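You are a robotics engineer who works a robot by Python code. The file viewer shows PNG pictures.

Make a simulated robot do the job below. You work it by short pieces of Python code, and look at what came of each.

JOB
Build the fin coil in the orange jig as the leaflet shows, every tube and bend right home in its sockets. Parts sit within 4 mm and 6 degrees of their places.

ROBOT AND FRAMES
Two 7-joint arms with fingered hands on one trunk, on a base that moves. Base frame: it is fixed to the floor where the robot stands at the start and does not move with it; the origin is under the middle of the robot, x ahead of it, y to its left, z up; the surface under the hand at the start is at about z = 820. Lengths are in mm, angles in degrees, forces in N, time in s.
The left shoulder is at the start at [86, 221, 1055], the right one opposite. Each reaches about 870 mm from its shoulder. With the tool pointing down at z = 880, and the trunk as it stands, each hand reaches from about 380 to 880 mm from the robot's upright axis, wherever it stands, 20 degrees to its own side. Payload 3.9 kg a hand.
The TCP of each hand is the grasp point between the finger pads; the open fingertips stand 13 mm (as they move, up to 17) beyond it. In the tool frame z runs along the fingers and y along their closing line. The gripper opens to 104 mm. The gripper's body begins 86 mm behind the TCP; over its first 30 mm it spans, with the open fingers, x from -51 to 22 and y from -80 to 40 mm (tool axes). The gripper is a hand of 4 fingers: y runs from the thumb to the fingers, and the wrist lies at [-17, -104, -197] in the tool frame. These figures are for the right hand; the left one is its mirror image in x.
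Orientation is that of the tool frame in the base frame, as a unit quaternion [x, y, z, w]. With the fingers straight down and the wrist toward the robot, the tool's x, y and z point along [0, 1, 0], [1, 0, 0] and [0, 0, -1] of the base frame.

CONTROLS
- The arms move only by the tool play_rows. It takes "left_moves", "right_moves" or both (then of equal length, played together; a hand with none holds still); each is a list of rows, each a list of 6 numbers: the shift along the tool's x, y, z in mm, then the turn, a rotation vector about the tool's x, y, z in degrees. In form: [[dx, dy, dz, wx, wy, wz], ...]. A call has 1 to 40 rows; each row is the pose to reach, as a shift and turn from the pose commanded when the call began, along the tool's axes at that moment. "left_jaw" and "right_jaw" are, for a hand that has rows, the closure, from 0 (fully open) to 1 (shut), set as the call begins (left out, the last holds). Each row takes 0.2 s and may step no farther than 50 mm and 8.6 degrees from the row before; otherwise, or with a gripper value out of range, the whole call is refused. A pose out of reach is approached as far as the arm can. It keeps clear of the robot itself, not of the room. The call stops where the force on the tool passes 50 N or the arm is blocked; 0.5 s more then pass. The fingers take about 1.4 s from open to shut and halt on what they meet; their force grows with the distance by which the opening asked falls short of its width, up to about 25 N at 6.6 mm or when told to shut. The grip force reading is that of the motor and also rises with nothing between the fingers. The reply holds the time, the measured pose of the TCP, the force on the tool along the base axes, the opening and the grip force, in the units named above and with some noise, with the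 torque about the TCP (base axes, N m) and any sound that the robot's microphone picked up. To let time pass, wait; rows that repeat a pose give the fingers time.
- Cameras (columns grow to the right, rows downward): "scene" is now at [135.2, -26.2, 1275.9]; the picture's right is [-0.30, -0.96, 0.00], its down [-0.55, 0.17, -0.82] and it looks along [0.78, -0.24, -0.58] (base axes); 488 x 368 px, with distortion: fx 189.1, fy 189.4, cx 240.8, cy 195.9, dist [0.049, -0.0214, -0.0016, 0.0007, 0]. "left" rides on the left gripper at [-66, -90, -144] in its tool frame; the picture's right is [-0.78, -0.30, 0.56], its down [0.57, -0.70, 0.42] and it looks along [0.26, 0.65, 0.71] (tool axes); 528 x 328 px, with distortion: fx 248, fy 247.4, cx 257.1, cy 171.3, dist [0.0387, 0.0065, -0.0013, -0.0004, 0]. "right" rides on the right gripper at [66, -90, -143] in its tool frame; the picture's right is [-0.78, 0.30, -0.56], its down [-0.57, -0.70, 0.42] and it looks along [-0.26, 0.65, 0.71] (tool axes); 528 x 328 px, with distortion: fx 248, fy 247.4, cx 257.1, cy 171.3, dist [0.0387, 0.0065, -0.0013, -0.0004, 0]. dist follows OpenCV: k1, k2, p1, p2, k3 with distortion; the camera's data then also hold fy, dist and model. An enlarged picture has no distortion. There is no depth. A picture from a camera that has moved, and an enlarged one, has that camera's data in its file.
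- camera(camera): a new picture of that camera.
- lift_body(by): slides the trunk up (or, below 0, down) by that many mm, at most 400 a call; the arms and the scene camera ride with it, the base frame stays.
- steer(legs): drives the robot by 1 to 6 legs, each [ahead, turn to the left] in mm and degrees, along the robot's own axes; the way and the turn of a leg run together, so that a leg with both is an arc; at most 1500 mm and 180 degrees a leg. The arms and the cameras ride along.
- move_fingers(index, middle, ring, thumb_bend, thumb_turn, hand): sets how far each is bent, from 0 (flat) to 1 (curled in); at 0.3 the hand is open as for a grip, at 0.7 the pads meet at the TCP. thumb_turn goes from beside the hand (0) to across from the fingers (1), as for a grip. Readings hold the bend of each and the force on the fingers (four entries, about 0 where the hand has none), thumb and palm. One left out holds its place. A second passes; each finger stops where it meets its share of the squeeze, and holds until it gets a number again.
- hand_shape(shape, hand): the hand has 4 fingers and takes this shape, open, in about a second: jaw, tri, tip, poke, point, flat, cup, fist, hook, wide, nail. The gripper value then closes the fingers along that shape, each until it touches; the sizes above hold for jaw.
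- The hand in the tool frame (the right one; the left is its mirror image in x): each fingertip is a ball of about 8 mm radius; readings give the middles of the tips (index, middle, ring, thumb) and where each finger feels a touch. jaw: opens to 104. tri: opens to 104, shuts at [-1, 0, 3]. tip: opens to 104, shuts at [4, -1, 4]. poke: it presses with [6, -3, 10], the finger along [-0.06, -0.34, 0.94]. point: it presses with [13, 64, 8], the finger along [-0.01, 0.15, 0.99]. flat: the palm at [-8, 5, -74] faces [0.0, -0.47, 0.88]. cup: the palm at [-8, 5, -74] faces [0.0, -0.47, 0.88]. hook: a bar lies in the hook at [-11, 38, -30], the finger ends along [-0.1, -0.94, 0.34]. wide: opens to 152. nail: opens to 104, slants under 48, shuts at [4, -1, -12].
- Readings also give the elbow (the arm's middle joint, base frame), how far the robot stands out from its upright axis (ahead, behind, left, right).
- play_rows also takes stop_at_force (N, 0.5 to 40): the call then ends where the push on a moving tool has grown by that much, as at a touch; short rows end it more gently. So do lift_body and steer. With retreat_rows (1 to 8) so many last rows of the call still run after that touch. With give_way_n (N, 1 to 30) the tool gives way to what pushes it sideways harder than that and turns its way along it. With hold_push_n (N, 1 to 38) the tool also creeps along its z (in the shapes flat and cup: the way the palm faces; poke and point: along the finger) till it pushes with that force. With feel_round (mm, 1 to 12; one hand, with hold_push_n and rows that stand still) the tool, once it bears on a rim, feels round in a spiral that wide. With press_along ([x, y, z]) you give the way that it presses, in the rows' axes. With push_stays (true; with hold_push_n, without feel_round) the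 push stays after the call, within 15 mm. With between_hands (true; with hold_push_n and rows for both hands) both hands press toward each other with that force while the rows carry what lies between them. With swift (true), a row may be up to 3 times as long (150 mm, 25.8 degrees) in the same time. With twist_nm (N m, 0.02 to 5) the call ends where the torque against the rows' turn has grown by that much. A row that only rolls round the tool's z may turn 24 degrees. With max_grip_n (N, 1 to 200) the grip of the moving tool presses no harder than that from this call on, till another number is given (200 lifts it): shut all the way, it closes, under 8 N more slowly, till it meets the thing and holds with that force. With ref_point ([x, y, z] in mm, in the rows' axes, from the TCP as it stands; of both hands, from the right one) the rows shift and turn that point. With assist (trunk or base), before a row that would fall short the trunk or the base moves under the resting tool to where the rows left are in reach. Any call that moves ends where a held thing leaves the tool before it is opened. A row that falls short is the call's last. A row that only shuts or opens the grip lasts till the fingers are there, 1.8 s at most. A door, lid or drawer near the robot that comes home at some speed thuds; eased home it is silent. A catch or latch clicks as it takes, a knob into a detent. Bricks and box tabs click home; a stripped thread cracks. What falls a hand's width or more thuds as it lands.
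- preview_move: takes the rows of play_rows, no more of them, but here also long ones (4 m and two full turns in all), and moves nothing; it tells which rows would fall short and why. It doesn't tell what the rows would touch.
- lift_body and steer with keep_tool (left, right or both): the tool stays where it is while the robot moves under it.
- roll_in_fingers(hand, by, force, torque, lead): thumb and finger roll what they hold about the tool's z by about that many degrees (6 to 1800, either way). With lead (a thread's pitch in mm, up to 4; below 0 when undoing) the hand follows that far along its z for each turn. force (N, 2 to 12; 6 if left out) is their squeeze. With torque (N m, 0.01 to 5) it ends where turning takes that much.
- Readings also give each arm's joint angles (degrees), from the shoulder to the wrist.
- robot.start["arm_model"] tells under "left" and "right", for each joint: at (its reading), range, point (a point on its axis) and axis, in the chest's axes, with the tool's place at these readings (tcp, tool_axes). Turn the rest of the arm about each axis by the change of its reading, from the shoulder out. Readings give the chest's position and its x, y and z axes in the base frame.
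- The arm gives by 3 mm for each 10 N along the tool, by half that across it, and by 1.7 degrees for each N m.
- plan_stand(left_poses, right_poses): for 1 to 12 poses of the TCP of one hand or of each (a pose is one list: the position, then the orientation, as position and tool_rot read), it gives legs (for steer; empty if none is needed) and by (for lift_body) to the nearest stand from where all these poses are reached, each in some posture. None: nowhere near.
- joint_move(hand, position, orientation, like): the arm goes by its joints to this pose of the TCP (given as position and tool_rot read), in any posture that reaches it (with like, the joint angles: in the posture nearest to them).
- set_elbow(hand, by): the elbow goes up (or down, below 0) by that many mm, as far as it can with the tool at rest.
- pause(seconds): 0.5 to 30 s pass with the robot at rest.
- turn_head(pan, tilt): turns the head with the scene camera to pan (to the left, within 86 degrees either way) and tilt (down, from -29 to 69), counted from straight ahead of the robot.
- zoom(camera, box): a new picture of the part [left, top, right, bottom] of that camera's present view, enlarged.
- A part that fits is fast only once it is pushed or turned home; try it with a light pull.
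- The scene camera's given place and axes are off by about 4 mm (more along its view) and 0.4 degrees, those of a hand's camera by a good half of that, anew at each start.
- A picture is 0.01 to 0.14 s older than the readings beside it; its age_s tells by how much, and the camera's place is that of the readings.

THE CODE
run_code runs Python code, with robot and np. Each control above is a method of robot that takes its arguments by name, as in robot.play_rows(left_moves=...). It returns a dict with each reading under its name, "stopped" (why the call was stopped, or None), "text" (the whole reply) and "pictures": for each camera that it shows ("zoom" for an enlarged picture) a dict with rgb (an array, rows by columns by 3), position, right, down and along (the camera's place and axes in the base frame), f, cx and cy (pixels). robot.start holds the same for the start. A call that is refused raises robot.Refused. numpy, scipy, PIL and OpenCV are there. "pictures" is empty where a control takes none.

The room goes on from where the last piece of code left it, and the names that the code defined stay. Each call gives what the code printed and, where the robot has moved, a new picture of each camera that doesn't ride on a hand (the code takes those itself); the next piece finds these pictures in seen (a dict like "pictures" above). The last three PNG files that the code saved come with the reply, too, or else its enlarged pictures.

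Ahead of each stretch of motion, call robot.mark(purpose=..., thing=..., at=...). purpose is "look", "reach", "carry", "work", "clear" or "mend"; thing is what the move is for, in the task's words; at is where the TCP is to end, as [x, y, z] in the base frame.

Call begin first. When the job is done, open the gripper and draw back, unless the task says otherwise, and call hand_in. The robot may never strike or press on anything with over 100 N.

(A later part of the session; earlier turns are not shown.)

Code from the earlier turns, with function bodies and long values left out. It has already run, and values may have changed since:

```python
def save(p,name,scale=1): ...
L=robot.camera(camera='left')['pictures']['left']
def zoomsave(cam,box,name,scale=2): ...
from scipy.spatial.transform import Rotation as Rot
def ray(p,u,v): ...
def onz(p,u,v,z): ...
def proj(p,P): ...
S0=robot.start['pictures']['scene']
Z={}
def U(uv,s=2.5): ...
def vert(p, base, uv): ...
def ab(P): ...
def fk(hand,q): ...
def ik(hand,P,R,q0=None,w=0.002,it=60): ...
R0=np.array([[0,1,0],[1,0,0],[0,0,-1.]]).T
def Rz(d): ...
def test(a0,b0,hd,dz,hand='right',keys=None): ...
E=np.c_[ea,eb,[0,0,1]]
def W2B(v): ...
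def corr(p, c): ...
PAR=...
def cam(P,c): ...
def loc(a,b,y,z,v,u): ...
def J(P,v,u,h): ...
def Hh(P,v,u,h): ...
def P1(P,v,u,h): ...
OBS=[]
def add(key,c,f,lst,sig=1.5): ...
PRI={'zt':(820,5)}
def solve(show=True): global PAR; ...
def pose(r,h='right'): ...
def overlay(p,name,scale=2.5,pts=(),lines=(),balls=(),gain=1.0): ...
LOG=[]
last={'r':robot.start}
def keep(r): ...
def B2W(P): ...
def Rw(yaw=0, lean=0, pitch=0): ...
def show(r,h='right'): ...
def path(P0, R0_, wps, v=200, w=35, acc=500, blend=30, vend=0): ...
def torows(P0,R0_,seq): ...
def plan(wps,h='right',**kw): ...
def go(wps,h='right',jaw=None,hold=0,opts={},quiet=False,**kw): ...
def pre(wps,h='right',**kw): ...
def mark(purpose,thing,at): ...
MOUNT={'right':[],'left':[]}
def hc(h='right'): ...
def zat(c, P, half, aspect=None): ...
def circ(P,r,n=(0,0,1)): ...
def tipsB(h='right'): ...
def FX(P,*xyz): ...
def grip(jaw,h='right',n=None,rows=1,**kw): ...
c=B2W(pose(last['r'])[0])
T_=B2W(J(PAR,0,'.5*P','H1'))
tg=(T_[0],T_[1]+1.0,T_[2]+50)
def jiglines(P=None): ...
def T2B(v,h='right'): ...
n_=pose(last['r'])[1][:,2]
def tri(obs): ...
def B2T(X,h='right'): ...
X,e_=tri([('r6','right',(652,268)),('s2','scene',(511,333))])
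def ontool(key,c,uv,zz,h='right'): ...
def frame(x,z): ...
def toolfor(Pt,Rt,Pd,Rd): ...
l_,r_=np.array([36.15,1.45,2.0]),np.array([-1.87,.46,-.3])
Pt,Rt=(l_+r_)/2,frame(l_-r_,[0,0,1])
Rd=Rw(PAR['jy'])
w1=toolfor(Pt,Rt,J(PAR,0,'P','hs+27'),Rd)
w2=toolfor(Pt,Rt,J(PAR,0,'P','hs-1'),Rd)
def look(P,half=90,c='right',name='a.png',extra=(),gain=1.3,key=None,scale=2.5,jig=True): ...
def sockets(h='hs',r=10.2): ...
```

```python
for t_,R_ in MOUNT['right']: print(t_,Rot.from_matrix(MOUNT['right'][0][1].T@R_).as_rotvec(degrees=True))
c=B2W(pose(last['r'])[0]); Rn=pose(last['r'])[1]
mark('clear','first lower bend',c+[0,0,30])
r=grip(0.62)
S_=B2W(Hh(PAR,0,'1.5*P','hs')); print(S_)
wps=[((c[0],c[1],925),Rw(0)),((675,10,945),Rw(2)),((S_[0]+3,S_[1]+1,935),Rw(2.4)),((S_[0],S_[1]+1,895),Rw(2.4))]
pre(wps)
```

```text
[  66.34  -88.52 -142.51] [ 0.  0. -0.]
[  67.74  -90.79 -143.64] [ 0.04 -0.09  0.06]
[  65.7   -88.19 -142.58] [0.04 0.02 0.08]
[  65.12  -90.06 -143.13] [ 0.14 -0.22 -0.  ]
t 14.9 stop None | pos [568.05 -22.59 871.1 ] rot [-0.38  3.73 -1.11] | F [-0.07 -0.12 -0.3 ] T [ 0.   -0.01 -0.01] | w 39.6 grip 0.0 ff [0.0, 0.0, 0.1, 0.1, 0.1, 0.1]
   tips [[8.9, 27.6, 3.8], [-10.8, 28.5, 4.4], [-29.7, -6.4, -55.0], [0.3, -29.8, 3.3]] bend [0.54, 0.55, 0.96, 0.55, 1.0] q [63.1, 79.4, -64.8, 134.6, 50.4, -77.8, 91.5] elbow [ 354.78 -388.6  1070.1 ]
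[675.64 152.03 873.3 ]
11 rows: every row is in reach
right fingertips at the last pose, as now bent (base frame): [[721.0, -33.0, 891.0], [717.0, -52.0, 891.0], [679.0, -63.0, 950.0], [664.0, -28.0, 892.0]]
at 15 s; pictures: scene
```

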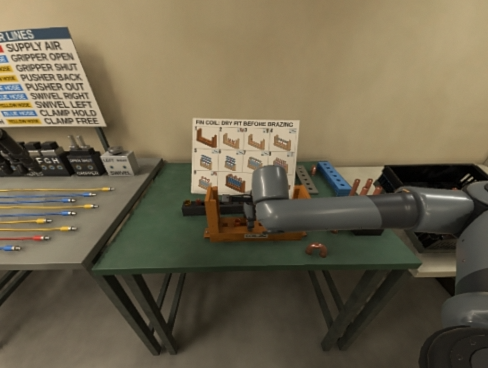

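```python
# replay the commanded chain
Mt=np.mean([m[0] for m in MOUNT['right']]+[pose(robot.start)[1].T@(Z['r1']['position']-pose(robot.start)[0])],0)
Mt=(Mt+2*np.array([66,-90,-143.]))/3
MR=Rot.from_matrix([m[1] for m in MOUNT['right']]+[pose(robot.start)[1].T@np.c_[Z['r1']['right'],Z['r1']['down'],Z['r1']['along']]]).mean().as_matrix()
print(Mt,MR)
tg_=[(W2B([677.97,36.28,905]),Rw(2.3)),(W2B([678.94,39.29,873.02]),Rw(2.4)),(W2B(tg),Rw(0)),(W2B(w2[0]),w2[1])]
prev=[LOG[0],LOG[1],LOG[3],LOG[4]]; after=[[LOG[1]],[LOG[2],LOG[3]],[LOG[4]],[LOG[5],LOG[6]]]
Pc,Rc=pose(robot.start)[0],R0.copy(); chain=[(Pc,Rc)]; errs=[]
for (Pt_,Rt_),pv,af in zip(tg_,prev,after):
    Pm,Rm=pose(pv); Pc=Pc+Rc@Rm.T@(Pt_-Pm); Rc=Rc@Rm.T@Rt_; chain.append((Pc,Rc))
    for x in af:
        Pm,Rm=pose(x); errs.append(np.r_[Pm-Pc,Rot.from_matrix(Rm@Rc.T).as_rotvec(degrees=True)]); print(errs[-1])
print(Z['s1']['position'],Z['s2']['position'],Z['s1']['along']*100,Z['s2']['along']*100,S0['along']*100)
```

```text
[  66.03  -89.84 -142.88] [[-0.78 -0.57 -0.27]
 [ 0.3  -0.7   0.65]
 [-0.56  0.42  0.71]]
[-0.57  0.1  -0.3   0.14 -0.18 -0.04]
[-1.09 -0.48 -0.31  0.28 -0.36  0.07]
[-0.69 -0.38 -0.71  0.19 -0.43  0.07]
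[-1.95  1.12  0.43 -0.13  0.19  0.13]
[-0.62  0.41  0.32  0.05 -0.2  -0.08]
[-1.22 -0.79 -0.58  0.05 -0.2  -0.08]
[ 135.3  -26.2 1275.7] [ 135.2  -26.3 1273.7] [ 77.92 -24.13 -57.84] [ 77.93 -24.12 -57.84] [ 77.93 -24.13 -57.84]
at 15 s; pictures: none, as the robot has not moved
```

```python
me=np.mean(errs,0); dR=Rot.from_rotvec(me[3:],degrees=True).as_matrix()
chain=[(P+me[:3],dR@R) for P,R in chain]
EST={'right':chain[-1],'left':pose(last['r'],'left')}; NE={'right':6,'left':1}
MNT={'right':(Mt,MR),'left':(Mt*[-1,1,1],np.diag([-1,1,1])@MR@np.diag([-1,1,1]))}
def setpose(p,h,P,R):
    p=dict(p); p['position']=P+R@MNT[h][0]; p['right'],p['down'],p['along']=(R@MNT[h][1]).T; return p
for ks,i in ((('r1','r2','r3','r_t0'),0),(('r4','r5'),1),(('r6',),3)):
    for k in ks: Z[k]=setpose(Z[k],'right',*chain[i])
def comp(r,h):
    # deflection of the tool under load
    F=np.array(r.get(h+'_mean force',r[h+'_contact_force']),float); zt=pose(r,h)[1][:,2]
    if np.linalg.norm(F)<1.8: return np.zeros(3)
    return 0.15*F+0.15*zt*(F@zt)
def blend_in(h,Pm,Rm):
    NE[h]=min(NE[h]+1,4); g=1/NE[h]; P,R=EST[h]
    if np.linalg.norm(Pm-P)>3.2 or Rot.from_matrix(Rm@R.T).magnitude()>np.radians(1.2): print('!! off estimate',B2W(Pm-P),Rot.from_matrix(Rm@R.T).as_rotvec(degrees=True)); NE[h]=1; g=1
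    EST[h]=(P+g*(Pm-P),Rot.from_rotvec(g*Rot.from_matrix(Rm@R.T).as_rotvec()).as_matrix()@R)
def play(h,rows,jaw=None,quiet=False,**opts):
    a={h+'_moves':rows}
    if jaw is not None: a[h+'_jaw']=jaw
    r=keep(robot.play_rows(**a,**opts)); P,R=EST[h]; Pm,Rm=pose(r,h); Pm=Pm-comp(r,h)
    if r['stopped'] is None and not ({'hold_push_n','give_way_n'}&set(opts)):
        EST[h]=(P+R@np.array(rows[-1][:3]),R@Rot.from_rotvec(rows[-1][3:],degrees=True).as_matrix())
    else: NE[h]=0; EST[h]=(Pm,Rm)
    blend_in(h,Pm,Rm)
    p=robot.camera(camera=h)['pictures'][h]; Rc=np.c_[p['right'],p['down'],p['along']]@MNT[h][1].T; Rc=Rot.from_matrix(Rc).as_matrix()
    blend_in(h,p['position']-Rc@MNT[h][0]-comp(r,h),Rc)
    if not quiet: show(r,h)
    return r
def now(h='right'): return EST[h][0]+comp(last['r'],h),EST[h][1]
def here(h='right'): return B2W(EST[h][0])
def show(r,h='right'):
    P,R=now(h)
    print('t',r['t'],'stop',r['stopped'],'| est',B2W(P),'meas',B2W(pose(r,h)[0]),'rot',Rot.from_matrix((E@R0).T@R).as_rotvec(degrees=True),'| F',B2W(r.get(h+'_mean force',r[h+'_contact_force'])),'T',B2W(r[h+'_ft_torque']),'| w',r[h+'_width'],'ff',r[h+'_finger forces'])
    print('   tips',r[h+'_fingertips'],'touch',r.get(h+'_touch'),'q',r[h+'_joint angles'],'elbow',B2W(r[h+'_elbow']),'chest z',r['chest position'][2])
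    for ln in r['text'].split('\n'):
        if not ln.startswith(('t:','left_','right_','trunk travel','robot x','stands out','chest','head pan','right joints','left joints')): print('   >>',ln)
def plan(wps,h='right',**kw):
    P0,Rc=EST[h]; return torows(P0,Rc,path(P0,Rc,[(W2B(p),R) for p,R in wps],**kw))
def go(wps,h='right',jaw=None,hold=0,opts={},quiet=False,**kw):
    rows=plan(wps,h,**kw); rows+=[rows[-1]]*hold
    return play(h,rows,jaw,quiet,**opts)
def grip(jaw,h='right',n=None,rows=1,**kw):
    if n is not None: kw['max_grip_n']=n
    return play(h,[[0]*6]*rows,jaw,**kw)
def T2B(v,h='right'):
    P,R=now(h); return P+R@np.array(v,float)
def B2T(X,h='right'):
    P,R=now(h); return R.T@(X-P)
def tipsB(h='right'): return [T2B(t,h) for t in last['r'][h+'_fingertips']]
_zat=zat
def zat(c,P,half):
    z=_zat(c,P,half); return setpose(z,c,*now(c)) if c in MNT else z
def ontool(key,c,uv,zz,h='right'):
    o,d=ray(corr(Z[key],cam(PAR,c)),*U(uv)); o=B2T(o,h); d=now(h)[1].T@d; return o+d*(zz-o[2])/d[2]
# fingertip observations in the filtered poses
OBS=[o for o in OBS if o[2] is not FX]
tp=lambda i,r,k: chain[i][0]+chain[i][1]@np.array(r['right_fingertips'][k])
add('r4','right',FX,[((949,245),*tp(1,LOG[1],0)),((1066,333),*tp(1,LOG[1],1))],4)
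add('s_t0','scene',FX,[((246*1.25,349*1.25),*tp(0,robot.start,0)),((371*1.25,337*1.25),*tp(0,robot.start,1))],4)
add('r_t0','right',FX,[((678,153),*tp(0,robot.start,0)),((757,211),*tp(0,robot.start,1))],2.5)
PRI['P']=(38,0.05)
solve()
S_=B2W(Hh(PAR,0,'1.5*P','hs')); c=here()
wps=[((c[0],c[1],930),Rw(0)),((675,5,950),Rw(2)),((S_[0]+4,S_[1]+1,940),Rw(2.4)),((S_[0],S_[1]+1,893),Rw(2.4))]
mark('reach','second lower bend',wps[-1][0])
r=go(wps,v=200,blend=[25,45,25])
look(Hh(PAR,0,'1.5*P','hs'),90,key='r7',extra=[circ(Hh(PAR,0,f'{k}*P','hs'),10.2) for k in (.5,1.5,2.5)]);
look(J(PAR,0,'P','hs'),35,c='scene',name='b.png',extra=sockets(),scale=2);
```

```text
ja=567.17(0.7) jb=-42.28(0.5) jy=-0.06(0.1) zt=821.29(1.0) W=35.74(0.1) Lh=139.81(0.3) H1=36.71(0.4) H2=156.26(0.5) sw=8.47(0.1) ri=112.28(0.3) wi=126.45(0.3) rw=26.35(0.4) P=37.89(0.1) ha=677.10(0.8) hb=94.14(0.4) hy=2.51(0.2) hs=52.43(0.6) pa=659.91(1.0) pb=-171.52(0.7) py=-0.12(0.2) ph=11.52(0.5) pL=125.73(0.4) pW=24.90(0.2) scene0=-0.53(1.1) scene1=1.39(1.2) scene2=-1.86(1.1) scene3=0.01(0.1) scene4=-0.18(0.1) scene5=0.03(0.1) right0=-0.64(0.3) right1=-0.70(0.4) right2=3.39(1.0) right3=-0.09(0.1) right4=-0.03(0.0) right5=-0.02(0.1) left0=0.00(1.7) left1=0.00(1.7) left2=0.00(2.7) left3=0.00(0.2) left4=0.00(0.2) left5=0.00(0.2)
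rms 0.8888694384306496
jigL ['-sw', '2.5*P+sw', 'H1'] [-3.22 -0.43]
r2 ['-rw', 'ri', 'H1'] [-2.96  1.11]
r2 ['sw', '1.5*P+sw', 'H1'] [2.52 0.94]
t 17.7 stop None | est [674.96 152.05 892.38] meas [675.66 152.18 892.5 ] rot [ 0.06  0.   -2.36] | F [-0.55  0.47 -0.1 ] T [0.01 0.01 0.  ] | w 39.8 ff [0.0, 0.0, 0.1, 0.1, 0.0, 0.0]
   tips [[8.9, 27.6, 3.8], [-10.8, 28.5, 4.4], [-30.1, -6.9, -53.1], [0.3, -29.8, 3.3]] touch None q [82.7, 39.1, -72.5, 87.7, 53.5, -82.0, 81.1] elbow [ 436.07 -189.78 1059.6 ] chest z 1045.4
at 18 s; pictures: scene, a.png, b.png
```

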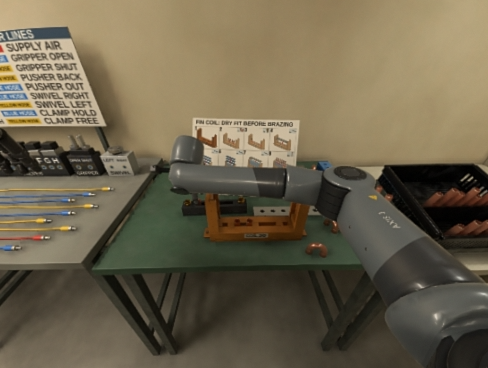

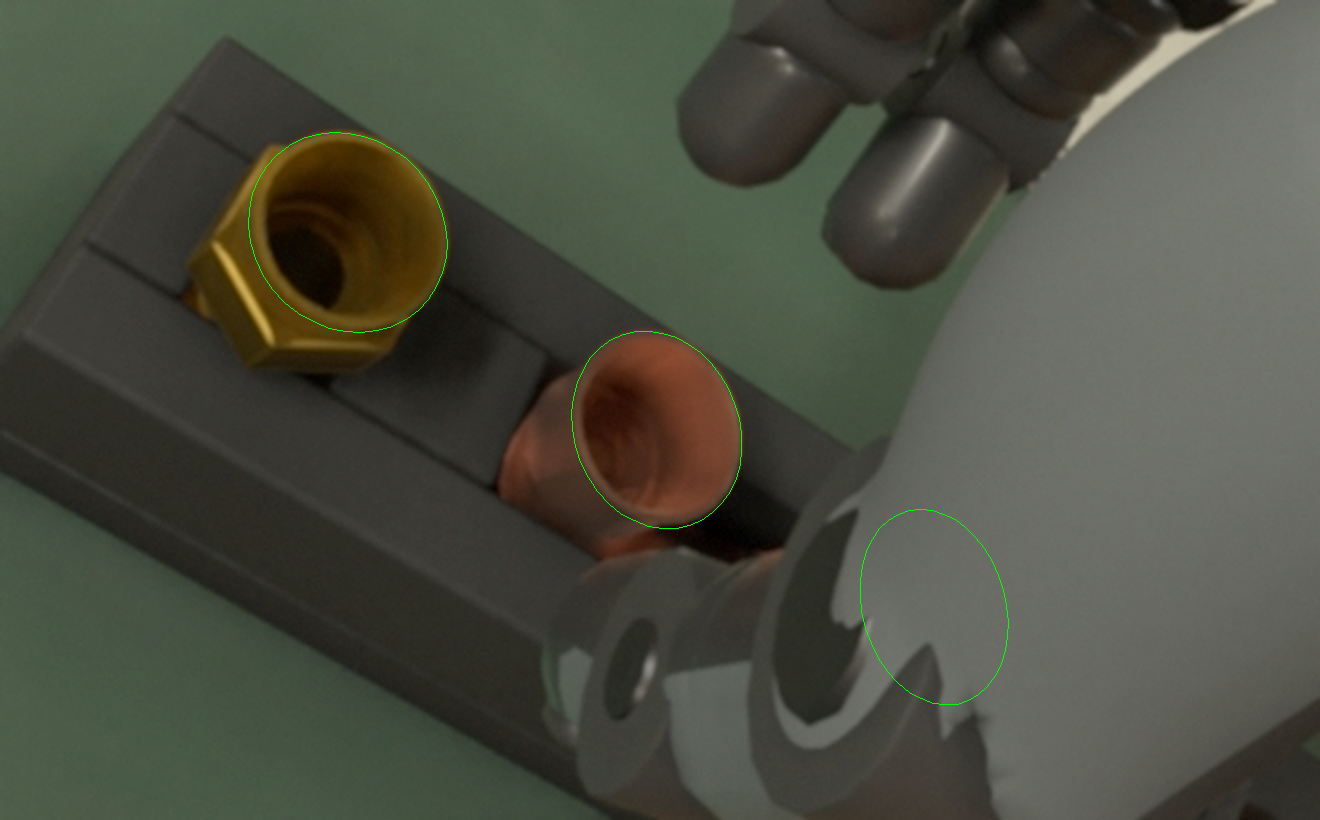

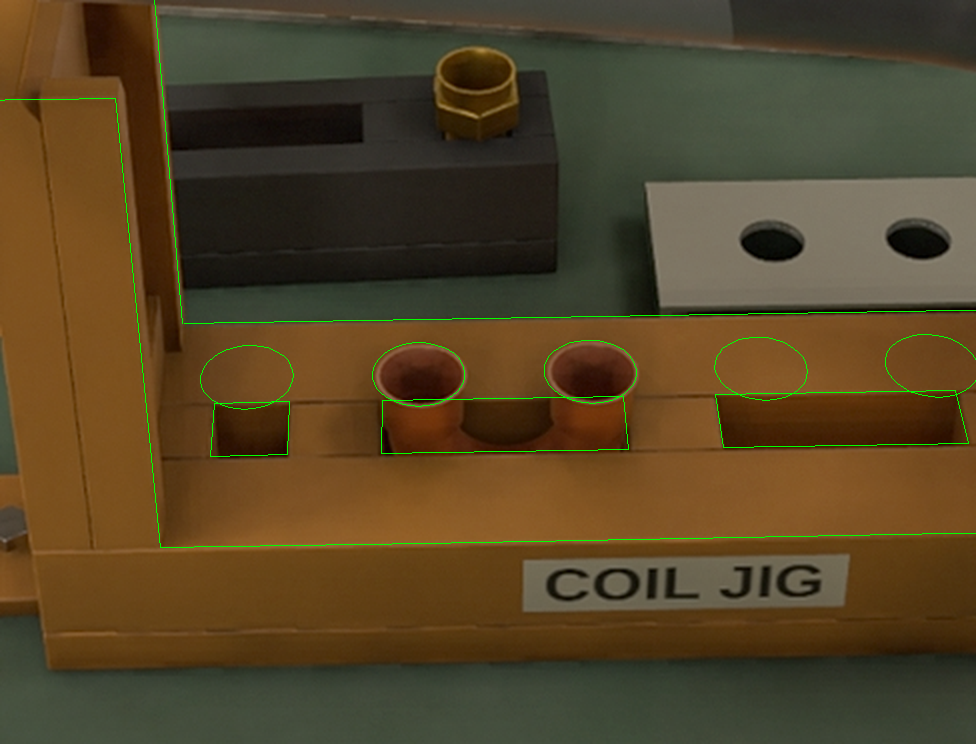

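```python
add('r7','right',Hh,[((349,230),0,'2.5*P','hs'),((657,430),0,'1.5*P','hs')],4)
tg=(S_[0]-.2,S_[1]+1.0,S_[2]-.7)
mark('reach','second lower bend',tg)
r=go([(tg,Rw(2.4))],v=60,opts=dict(stop_at_force=8))
if r['stopped'] is None: r=grip(1.0,n=14)
```

```text
t 18.9 stop None | est [675.12 152.13 872.5 ] meas [675.23 151.85 872.7 ] rot [ 0.05 -0.03 -2.4 ] | F [ 0.44 -0.08  0.5 ] T [0.01 0.   0.02] | w 39.8 ff [0.0, 0.0, 0.0, 0.0, 0.0, 0.1]
   tips [[8.9, 27.6, 3.8], [-10.8, 28.5, 4.4], [-30.1, -6.9, -53.1], [0.3, -29.8, 3.3]] touch None q [80.9, 38.6, -73.4, 87.7, 51.8, -80.7, 82.0] elbow [ 436.39 -192.39 1051.  ] chest z 1045.4
t 20.6 stop None | est [675.54 152.22 872.29] meas [675.26 151.75 872.9 ] rot [ 0.08 -0.06 -2.4 ] | F [0.02 0.06 0.1 ] T [-0.01  0.02  0.02] | w 13.9 ff [3.2, 1.8, 0.1, 0.1, 4.2, 0.1]
   tips [[8.0, 13.3, 3.7], [-11.7, 12.4, 3.7], [-30.1, -6.9, -53.1], [0.6, -16.1, 3.1]] touch [[3.6, 9.5, 3.7], [-6.9, 7.7, 3.0], None, [-0.3, -9.0, 3.0]] q [80.9, 38.7, -73.4, 87.7, 51.8, -80.7, 82.0] elbow [ 436.39 -192.39 1051.  ] chest z 1045.4
at 21 s; pictures: scene
```

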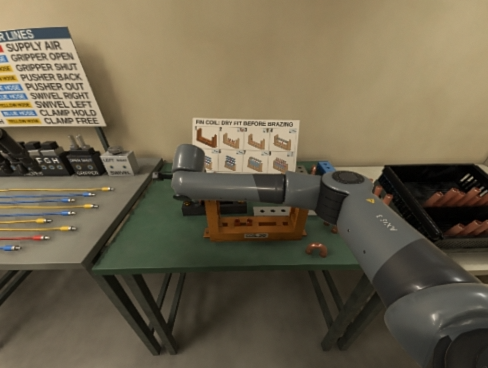

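```python
c=here(); T_=B2W(J(PAR,0,'-.5*P','H1')); tg=(T_[0],T_[1]+1.0,T_[2]+47)
mark('carry','second lower bend',(tg[0],tg[1],873))
r=go([((c[0]+2,c[1],942),Rw(2.4)),((678,0,950),Rw(2)),((tg[0],tg[1],935),Rw(0)),(tg,Rw(0))],v=150,acc=250,blend=[20,45,18])
n_=now()[1][:,2]; ex=[circ(T2B((x,0,-1)),10.2,n_) for x in (-1,-39)]
look(T2B((-10,0,25)),90,key='r8',extra=ex);
look(T2B((-15,0,25)),32,c='scene',key='s3',name='b.png',extra=ex);
```

```text
t 24.0 stop None | est [566.99 -60.11 905.34] meas [567.08 -60.78 905.7 ] rot [ 0.03  0.07 -0.11] | F [ 0.14  0.97 -0.7 ] T [-0.   -0.02  0.01] | w 13.1 ff [6.1, 4.0, 0.1, 0.0, 8.3, 0.0]
   tips [[7.2, 12.9, 3.5], [-11.7, 12.4, 3.7], [-29.9, -4.7, -64.0], [0.5, -14.2, 2.5]] touch [[3.6, 10.3, 3.1], [-6.9, 8.3, 3.4], None, [0.9, -7.6, 1.6]] q [65.0, 86.3, -61.1, 136.9, 58.0, -80.0, 86.5] elbow [ 335.09 -405.37 1091.5 ] chest z 1046.8
at 24 s; pictures: scene, a.png, b.png
```

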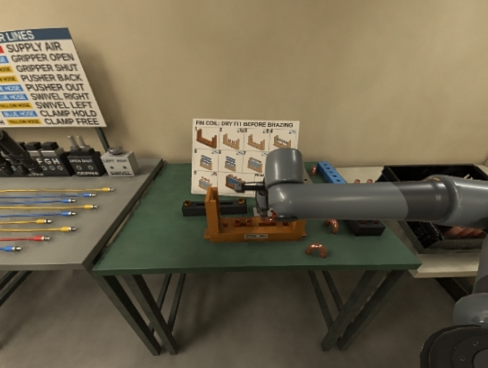

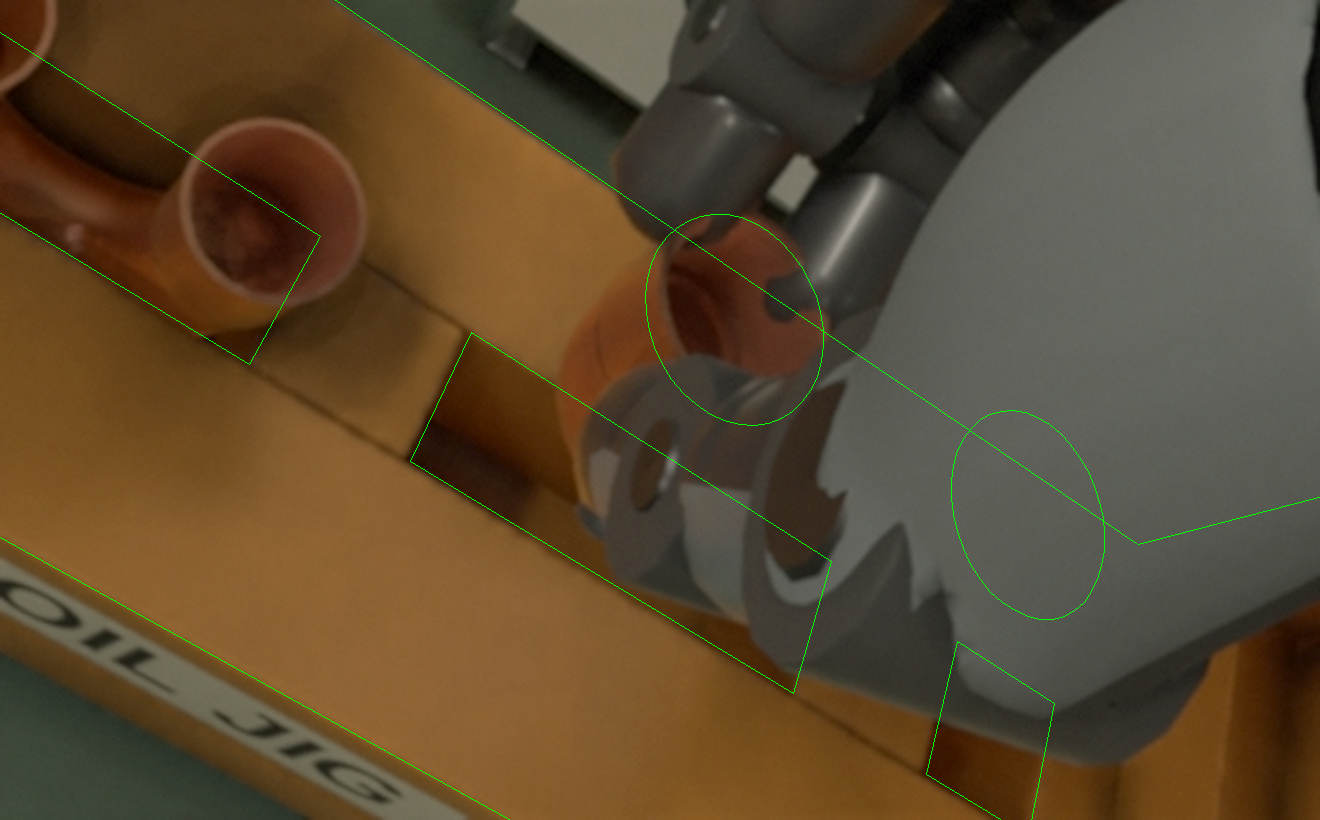

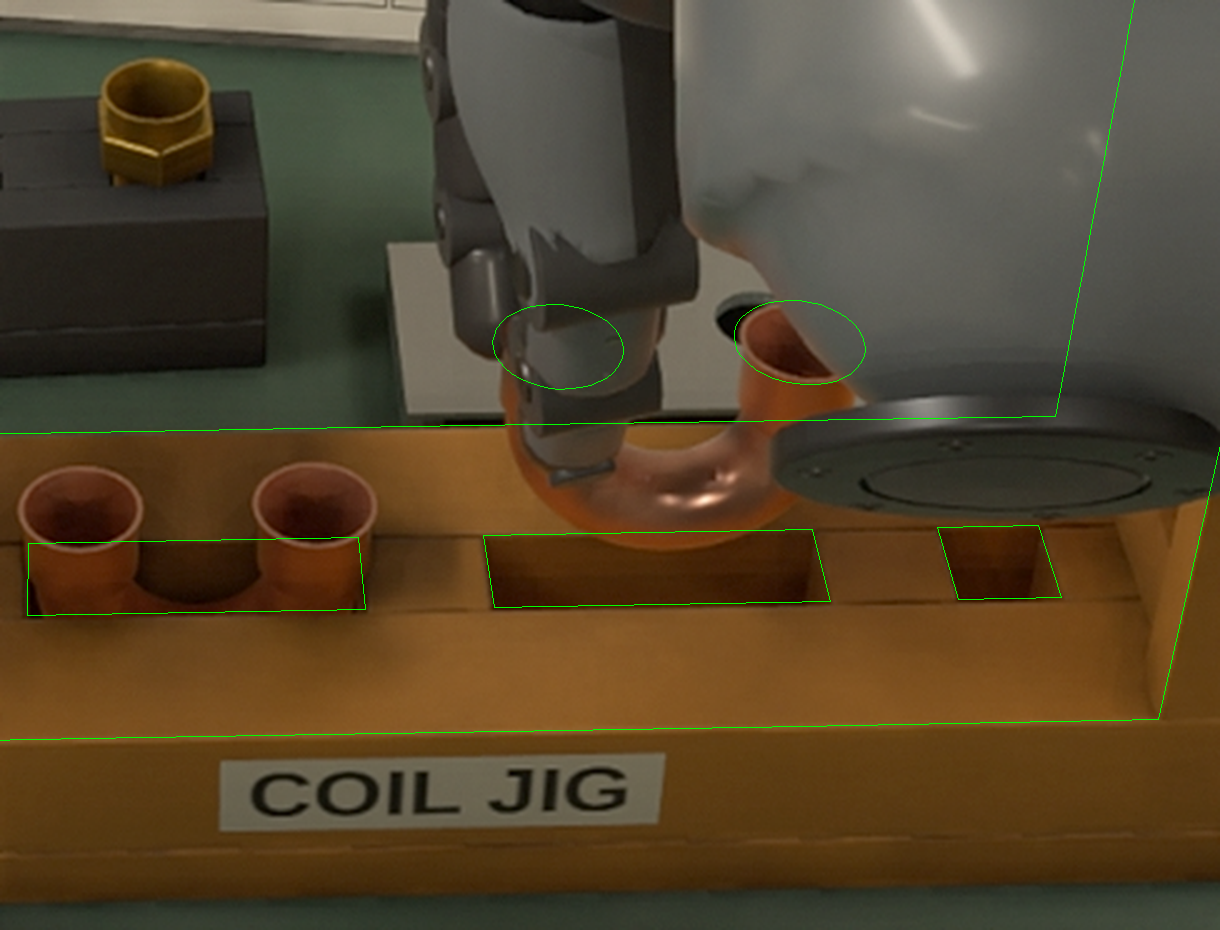

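```python
Pt=np.array([-20.6,1.0,-1.0]); Rd=Rw(PAR['jy'])
w1=toolfor(Pt,np.eye(3),J(PAR,0,'-P','hs+26'),Rd); w2=toolfor(Pt,np.eye(3),J(PAR,0,'-P','hs-1'),Rd)
mark('carry','second lower bend',w2[0])
r=go([w1,w2],v=40,w=10,blend=3,opts=dict(stop_at_force=5))
if abs(here()[2]-w2[0][2])<2:
    mark('clear','second lower bend',here()+[0,0,50]); r=grip(0.62)
look(T2B((0,0,10)),90,extra=sockets());
```

```text
t 25.7 stop None | est [565.86 -59.85 871.62] meas [565.42 -60.42 871.5 ] rot [ 0.03 -0.02  0.12] | F [0.48 0.86 0.3 ] T [-0.01 -0.01  0.01] | w 13.1 ff [6.5, 4.2, 0.1, 0.0, 8.2, 0.1]
   tips [[7.2, 12.9, 3.5], [-11.7, 12.4, 3.7], [-29.9, -4.7, -64.0], [0.5, -14.2, 2.5]] touch [[4.1, 9.5, 3.0], [-6.2, 7.9, 3.5], None, [-0.3, -7.4, 2.3]] q [61.5, 84.7, -63.8, 136.9, 51.9, -78.8, 88.8] elbow [ 336.06 -405.51 1082.  ] chest z 1046.8
t 27.1 stop None | est [565.74 -59.98 871.5 ] meas [565.51 -60.39 871.4 ] rot [ 0.06 -0.03  0.16] | F [0.12 0.12 0.1 ] T [ 0.   -0.01 -0.03] | w 39.4 ff [0.0, 0.0, 0.1, 0.1, 0.0, 0.0]
   tips [[9.3, 27.1, 4.0], [-10.8, 27.4, 3.7], [-30.5, -6.9, -54.9], [-0.5, -27.5, 1.7]] touch None q [61.5, 84.6, -63.8, 136.8, 51.9, -78.8, 88.8] elbow [ 335.21 -405.44 1083.6 ] chest z 1046.8
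at 27 s; pictures: scene, a.png
```

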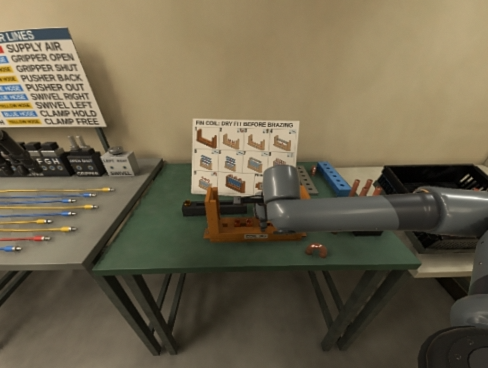

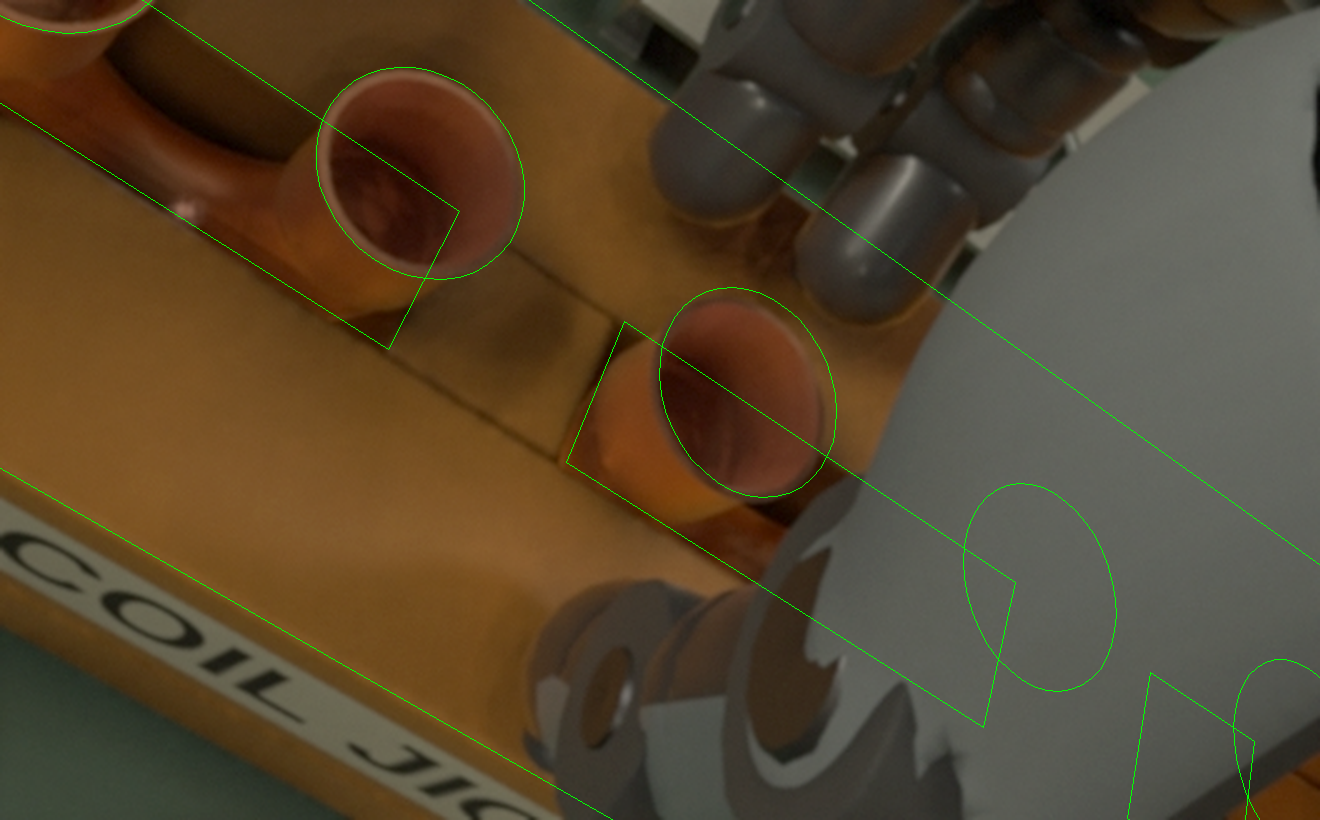

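```python
G=np.array([-1.3,.3,3.3]); c=here()
Rp=Rw(-5.5,-10); Sg=Hh(PAR,0,'-2.5*P','hs-5.0'); tg=B2W(Sg-Rp@G)
wps=[((c[0],c[1],915),Rw(0,-1)),((tg[0],tg[1],920),Rp),(tg,Rp)]
mark('reach','first brass stub',tg)
r=go(wps,v=130,acc=220,blend=[25,28],jaw=0.6)
look(Sg,80,extra=[circ(Hh(PAR,0,'-2.5*P','hs'),10.1)],jig=False);
if np.linalg.norm(r['right_contact_force'])<3: r=grip(1.0,n=14,rows=2)
```

```text
t 29.7 stop None | est [680.92  -0.09 872.38] meas [681.12  -0.57 872.3 ] rot [-0.48  9.99  5.39] | F [ 0.08 -0.29 -1.  ] T [-0.02  0.01  0.02] | w 42.0 ff [0.0, 0.0, 0.0, 0.0, 0.0, 0.1]
   tips [[8.1, 27.7, 3.6], [-10.9, 28.2, 4.3], [-29.9, -7.0, -53.9], [-0.6, -29.8, 2.0]] touch None q [66.3, 67.1, -65.4, 110.1, 51.3, -71.6, 88.0] elbow [ 390.19 -343.6  1051.5 ] chest z 1047.5
t 32.0 stop None | est [680.98  -0.3  872.56] meas [681.43  -0.59 872.5 ] rot [-0.49  9.99  5.33] | F [ 0.94 -0.01  0.18] T [-0.01 -0.01  0.01] | w 14.0 ff [6.7, 4.8, 0.0, 0.1, 9.6, 0.0]
   tips [[8.1, 13.6, 4.4], [-11.0, 11.4, 2.6], [-29.8, -6.8, -62.1], [0.3, -18.5, 3.1]] touch [[4.8, 9.2, 3.9], [-7.5, 6.4, 3.9], None, [1.1, -12.1, 1.8]] q [66.3, 67.1, -65.4, 110.1, 51.3, -71.6, 88.0] elbow [ 390.19 -343.6  1051.5 ] chest z 1047.4
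at 32 s; pictures: scene, a.png
```

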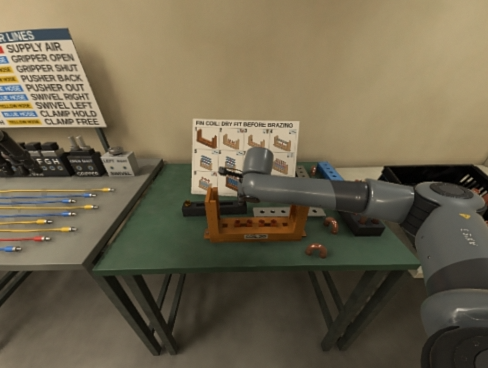

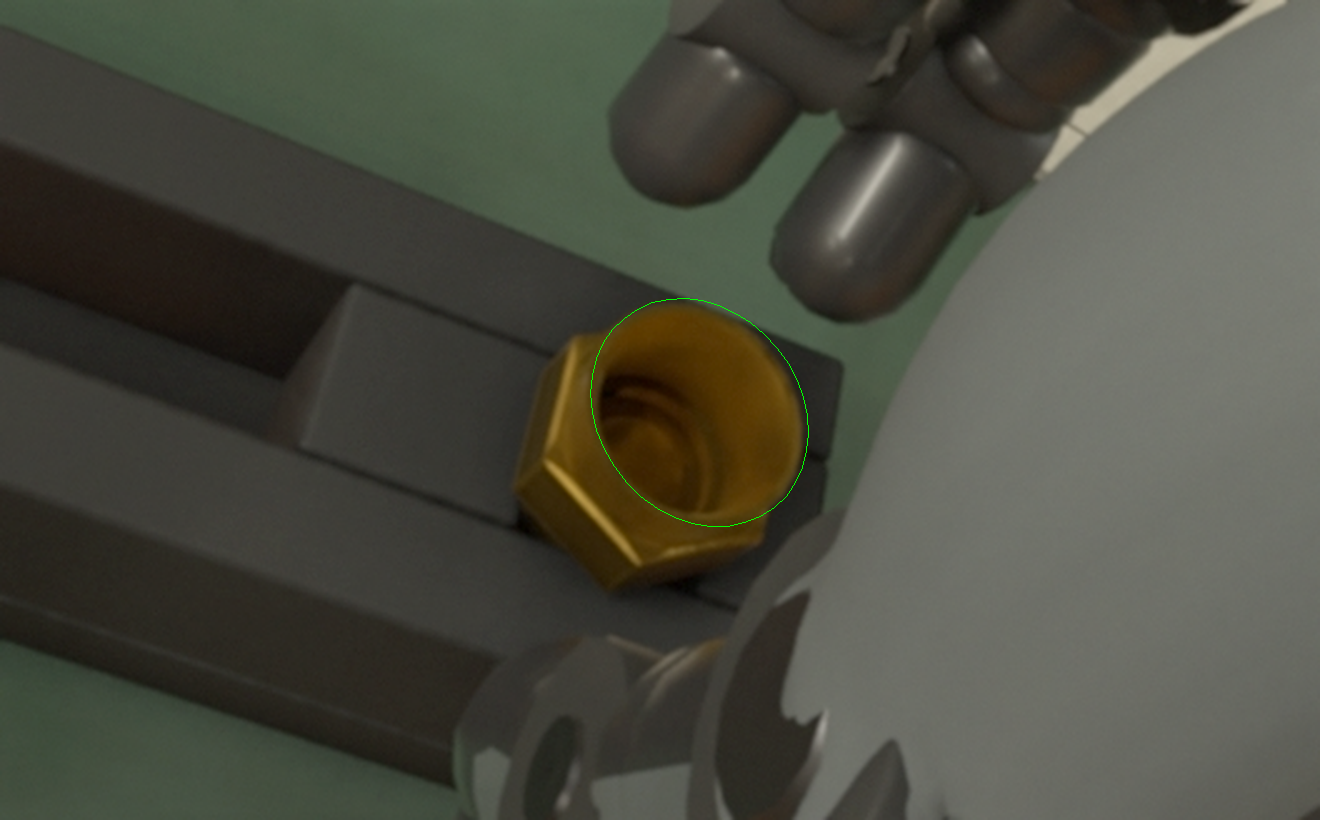

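```python
Pt=B2T(Hh(PAR,0,'-2.5*P','hs')); Rt=now()[1].T@Rw(PAR['hy']); print(Pt)
c=here(); Rd=Rw(PAR['jy'])
hv=toolfor(Pt,Rt,J(PAR,0,'2.5*P','hs+32'),Rd); fin_=toolfor(Pt,Rt,J(PAR,0,'2.5*P','hs'),Rd)
mark('carry','first brass stub',fin_[0])
r=go([((c[0],c[1],935),now()[1]),((hv[0][0]+5,22,938),hv[1]),((hv[0][0],hv[0][1],928),hv[1]),hv],v=120,acc=250,blend=[20,30,12])
def stubl(Pt,Rt,h='right'):
    n=now(h)[1]@Rt[:,2]; c0=T2B(Pt,h); return [circ(c0,10.1,n),circ(c0+n*42.4,7.5,n),circ(c0+n*20,8,n)]
look(T2B((0,0,30)),80,key='r9',extra=stubl(Pt,Rt));
look(T2B((0,0,30)),26,c='scene',key='s4',name='b.png',extra=stubl(Pt,Rt),scale=2);
```

```text
[ 0.05  0.28 -1.18]
t 34.9 stop None | est [567.1   53.73 904.3 ] meas [567.39  55.67 903.8 ] rot [-0.78  9.87  7.9 ] | F [-0.84  0.39 -0.6 ] T [-0.   -0.02  0.02] | w 12.8 ff [7.2, 6.0, 0.0, 0.0, 12.2, 0.0]
   tips [[8.1, 13.6, 4.4], [-11.3, 10.8, 4.2], [-30.0, -5.8, -64.4], [-0.3, -18.2, 1.5]] touch [[5.3, 9.7, 4.3], [-7.6, 6.7, 4.0], None, [0.9, -12.2, 1.9]] q [71.3, 65.0, -65.5, 128.5, 51.9, -88.7, 105.7] elbow [ 400.28 -325.59 1065.  ] chest z 1046.0
at 35 s; pictures: scene, a.png, b.png
```

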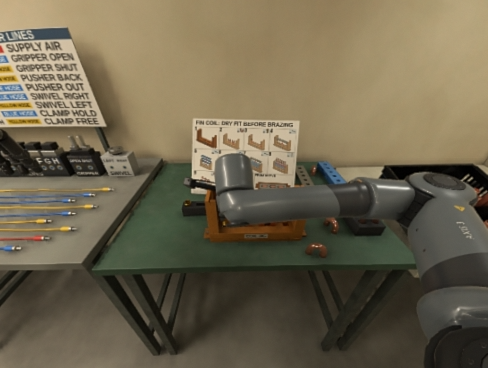

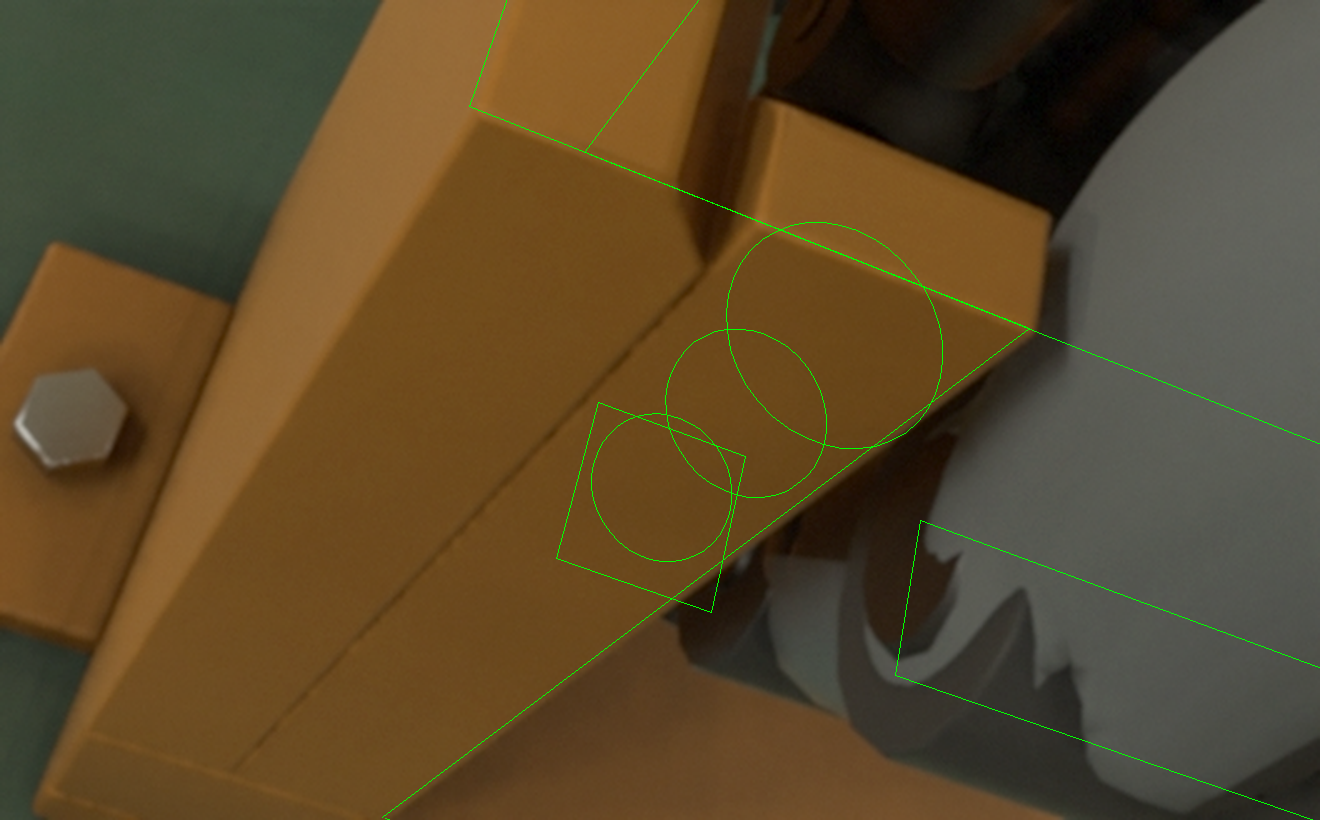

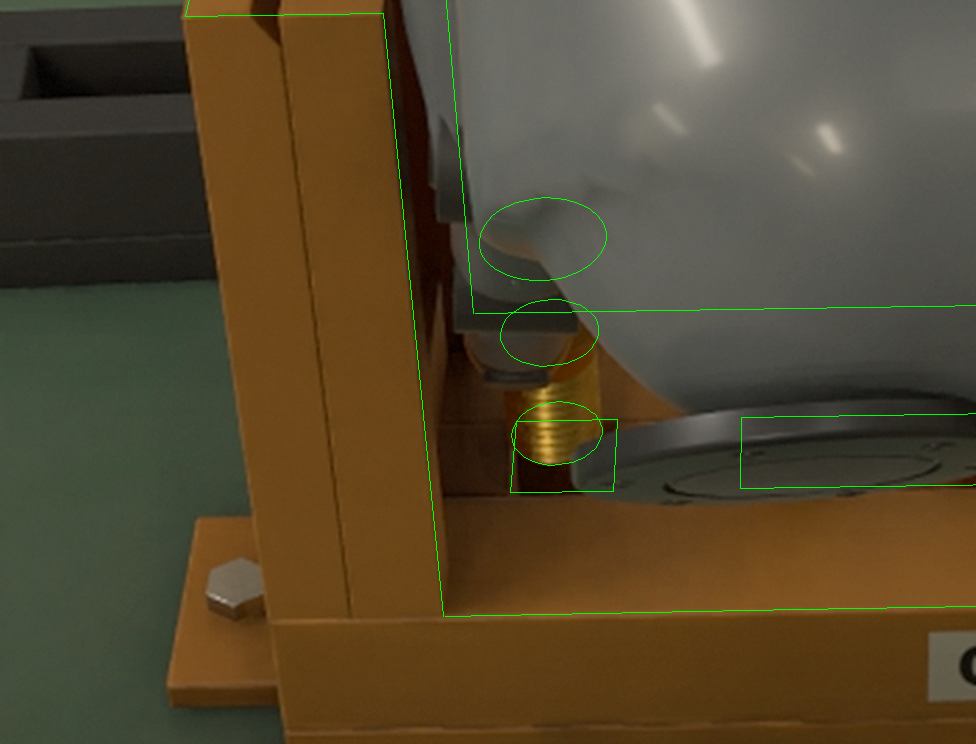

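```python
fin_=toolfor(Pt,Rt,J(PAR,0,'2.5*P-.4','hs-1'),Rd); w1=toolfor(Pt,Rt,J(PAR,0,'2.5*P-.4','hs+28'),Rd)
r=go([w1,fin_],v=40,blend=2,opts=dict(stop_at_force=4))
if abs(here()[2]-fin_[0][2])<2:
    mark('clear','first brass stub',here()+[0,0,50]); r=grip(0.72)
```

```text
t 36.5 stop None | est [567.47  52.14 872.49] meas [567.15  51.35 872.1 ] rot [-0.82 10.08  7.87] | F [0.58 0.89 2.2 ] T [0.03 0.01 0.  ] | w 13.2 ff [7.6, 5.8, 0.0, 0.0, 12.7, 0.0]
   tips [[8.1, 13.6, 4.4], [-10.8, 10.8, 2.8], [-30.0, -5.8, -64.4], [1.4, -17.4, 3.3]] touch [[4.6, 9.1, 4.0], [-8.2, 6.7, 3.8], None, [1.0, -12.1, 3.0]] q [67.7, 64.7, -67.7, 128.5, 46.8, -86.0, 107.1] elbow [ 397.06 -328.89 1047.3 ] chest z 1046.0
t 38.0 stop None | est [567.38  51.98 872.63] meas [566.26  51.93 873.6 ] rot [-0.89 10.11  7.88] | F [0.05 0.15 1.12] T [-0.03 -0.09  0.  ] | w 32.2 ff [0.0, 1.7, 0.0, 0.0, 0.1, 0.0]
   tips [[8.7, 23.1, 4.4], [-11.0, 26.3, 4.2], [-29.1, -6.9, -54.5], [0.7, -24.1, 3.1]] touch [None, [-15.0, 23.9, 13.6], None, None] q [67.7, 64.7, -67.8, 128.6, 46.9, -86.1, 107.1] elbow [ 397.06 -328.89 1047.3 ] chest z 1046.0
at 38 s; pictures: scene
```

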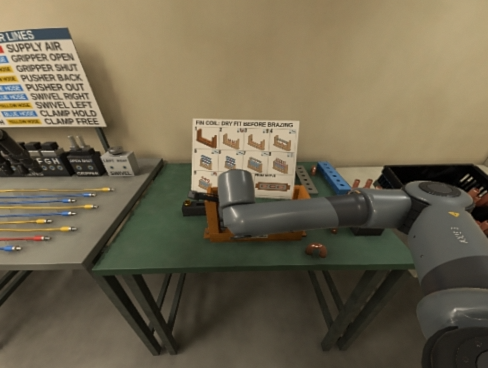

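```python
def upd(h,r,rows,opts):
    P,R=EST[h]; Pm,Rm=pose(r,h); Pm=Pm-comp(r,h)
    if r['stopped'] is None: EST[h]=(P+R@np.array(rows[-1][:3]),R@Rot.from_rotvec(rows[-1][3:],degrees=True).as_matrix())
    else: NE[h]=0; EST[h]=(Pm,Rm)
    blend_in(h,Pm,Rm)
    p=robot.camera(camera=h)['pictures'][h]; Rc=Rot.from_matrix(np.c_[p['right'],p['down'],p['along']]@MNT[h][1].T).as_matrix()
    blend_in(h,p['position']-Rc@MNT[h][0]-comp(r,h),Rc)
def go2(rl,rr,lj=None,rj=None,**opts):
    n=max(len(rl),len(rr)); rl=rl+[rl[-1]]*(n-len(rl)); rr=rr+[rr[-1]]*(n-len(rr)); a=dict(left_moves=rl,right_moves=rr)
    if lj is not None: a['left_jaw']=lj
    if rj is not None: a['right_jaw']=rj
    r=keep(robot.play_rows(**a,**opts)); upd('left',r,rl,opts); upd('right',r,rr,opts); show(r,'left'); show(r,'right'); return r
print(MNT['left'][1], pose(last['r'],'left')[1].T@np.c_[L['right'],L['down'],L['along']])
GL=np.array([1.3,.3,3.3]); RL=Rw(10.5,10); SgL=Hh(PAR,0,'2.5*P','hs-4.3'); tgL=B2W(SgL-RL@GL)
c=here(); Rn=now()[1]
wr=[((c[0],c[1]-1,905),Rn),((c[0]+15,10,975),Rw(-4,-5)),((660,-150,1085),Rw(0)),((690,-240,1085),Rw(0))]
wl=[((tgL[0]-10,tgL[1]+25,985),RL),(tgL+[0,0,22],RL)]
rr=plan(wr,v=220,acc=300,blend=[15,40,40]); rl=plan(wl,'left',v=190,acc=250,blend=60)
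n=max(len(rl),len(rr)); print(len(rl),len(rr))
print(robot.preview_move(left_moves=[[0]*6]*(n-len(rl))+rl,right_moves=rr+[rr[-1]]*(n-len(rr)))['text'])
```

```text
[[-0.78  0.57  0.27]
 [-0.3  -0.7   0.65]
 [ 0.56  0.42  0.71]] [[-0.78  0.57  0.27]
 [-0.3  -0.7   0.65]
 [ 0.56  0.42  0.71]]
15 14
every row is in reach
left fingertips at the last pose, as now bent (base frame): [[756.0, -19.0, 895.0], [759.0, 3.0, 890.0], [762.0, 27.0, 890.0], [639.0, 4.0, 894.0]]
right fingertips at the last pose, as now bent (base frame): [[622.0, -416.0, 1081.0], [620.0, -436.0, 1081.0], [583.0, -445.0, 1139.0], [575.0, -411.0, 1082.0]]
at 38 s; pictures: scene
```

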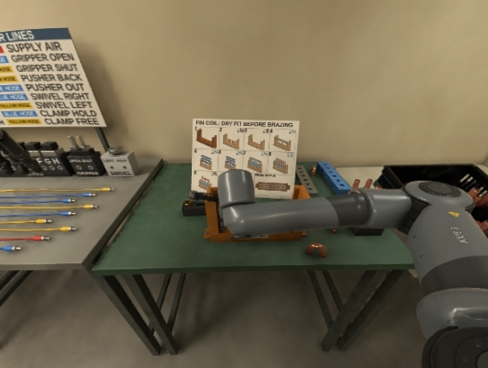

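```python
mark('reach','second brass stub',tgL)
r=keep(robot.hand_shape(shape='tri',hand='left'))
r=go2([[0]*6]*(n-len(rl))+rl,rr,lj=0.6)
z=look(Hh(PAR,0,'1.7*P','hs-10'),130,c='left',key='l1',jig=False,extra=[circ(Hh(PAR,0,'2.5*P','hs'),10.1)]);
overlay(corr(z,cam(PAR,'left')),'a.png',lines=[circ(Hh(PAR,0,'2.5*P','hs'),10.1),circ(Hh(PAR,0,'-2.5*P','hs'),10.1)]+[[Hh(PAR,v,u,'H1') for v,u in (('sw',u0),('sw',u1),('-sw',u1),('-sw',u0),('sw',u0))] for u0,u1 in (('.5*P-sw','1.5*P+sw'),('-1.5*P-sw','-.5*P+sw'))],balls=[(t,7.3) for t in tipsB('left')],gain=1.5)
look(J(PAR,0,0,'hs'),52,c='scene',name='b.png',extra=sockets());
```

```text
t 42.4 stop None | est [672.4  188.14 895.24] meas [672.65 188.63 894.6 ] rot [ -1.1   -9.97 -10.56] | F [-0.22  0.04  0.5 ] T [ 0.   -0.01  0.02] | w 41.2 ff [0.0, 0.0, 0.0, 0.1, 0.1, 0.0]
   tips [[-9.6, 27.6, 4.2], [12.0, 28.7, 3.5], [30.5, -6.7, -53.5], [0.2, -29.9, 3.3]] touch None q [65.9, 30.3, -48.1, 85.2, 44.9, -76.3, 56.4] elbow [264.75 377.62 973.7 ] chest z 1045.9
t 42.4 stop None | est [ 689.73 -240.39 1084.81] meas [ 688.73 -240.93 1084.9 ] rot [ 0.12 -0.01 -0.  ] | F [ 0.35  0.62 -0.4 ] T [ 0.    0.   -0.02] | w 29.9 ff [0.0, 0.0, 0.1, 0.0, 0.0, 0.0]
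   tips [[8.7, 23.1, 4.4], [-10.9, 22.0, 4.1], [-29.1, -6.9, -54.5], [0.2, -23.6, 3.3]] touch None q [75.7, 94.0, -50.1, 100.1, 82.9, -81.6, 42.3] elbow [ 302.31 -415.86 1141.3 ] chest z 1045.9
at 42 s; pictures: scene, a.png, b.png
```

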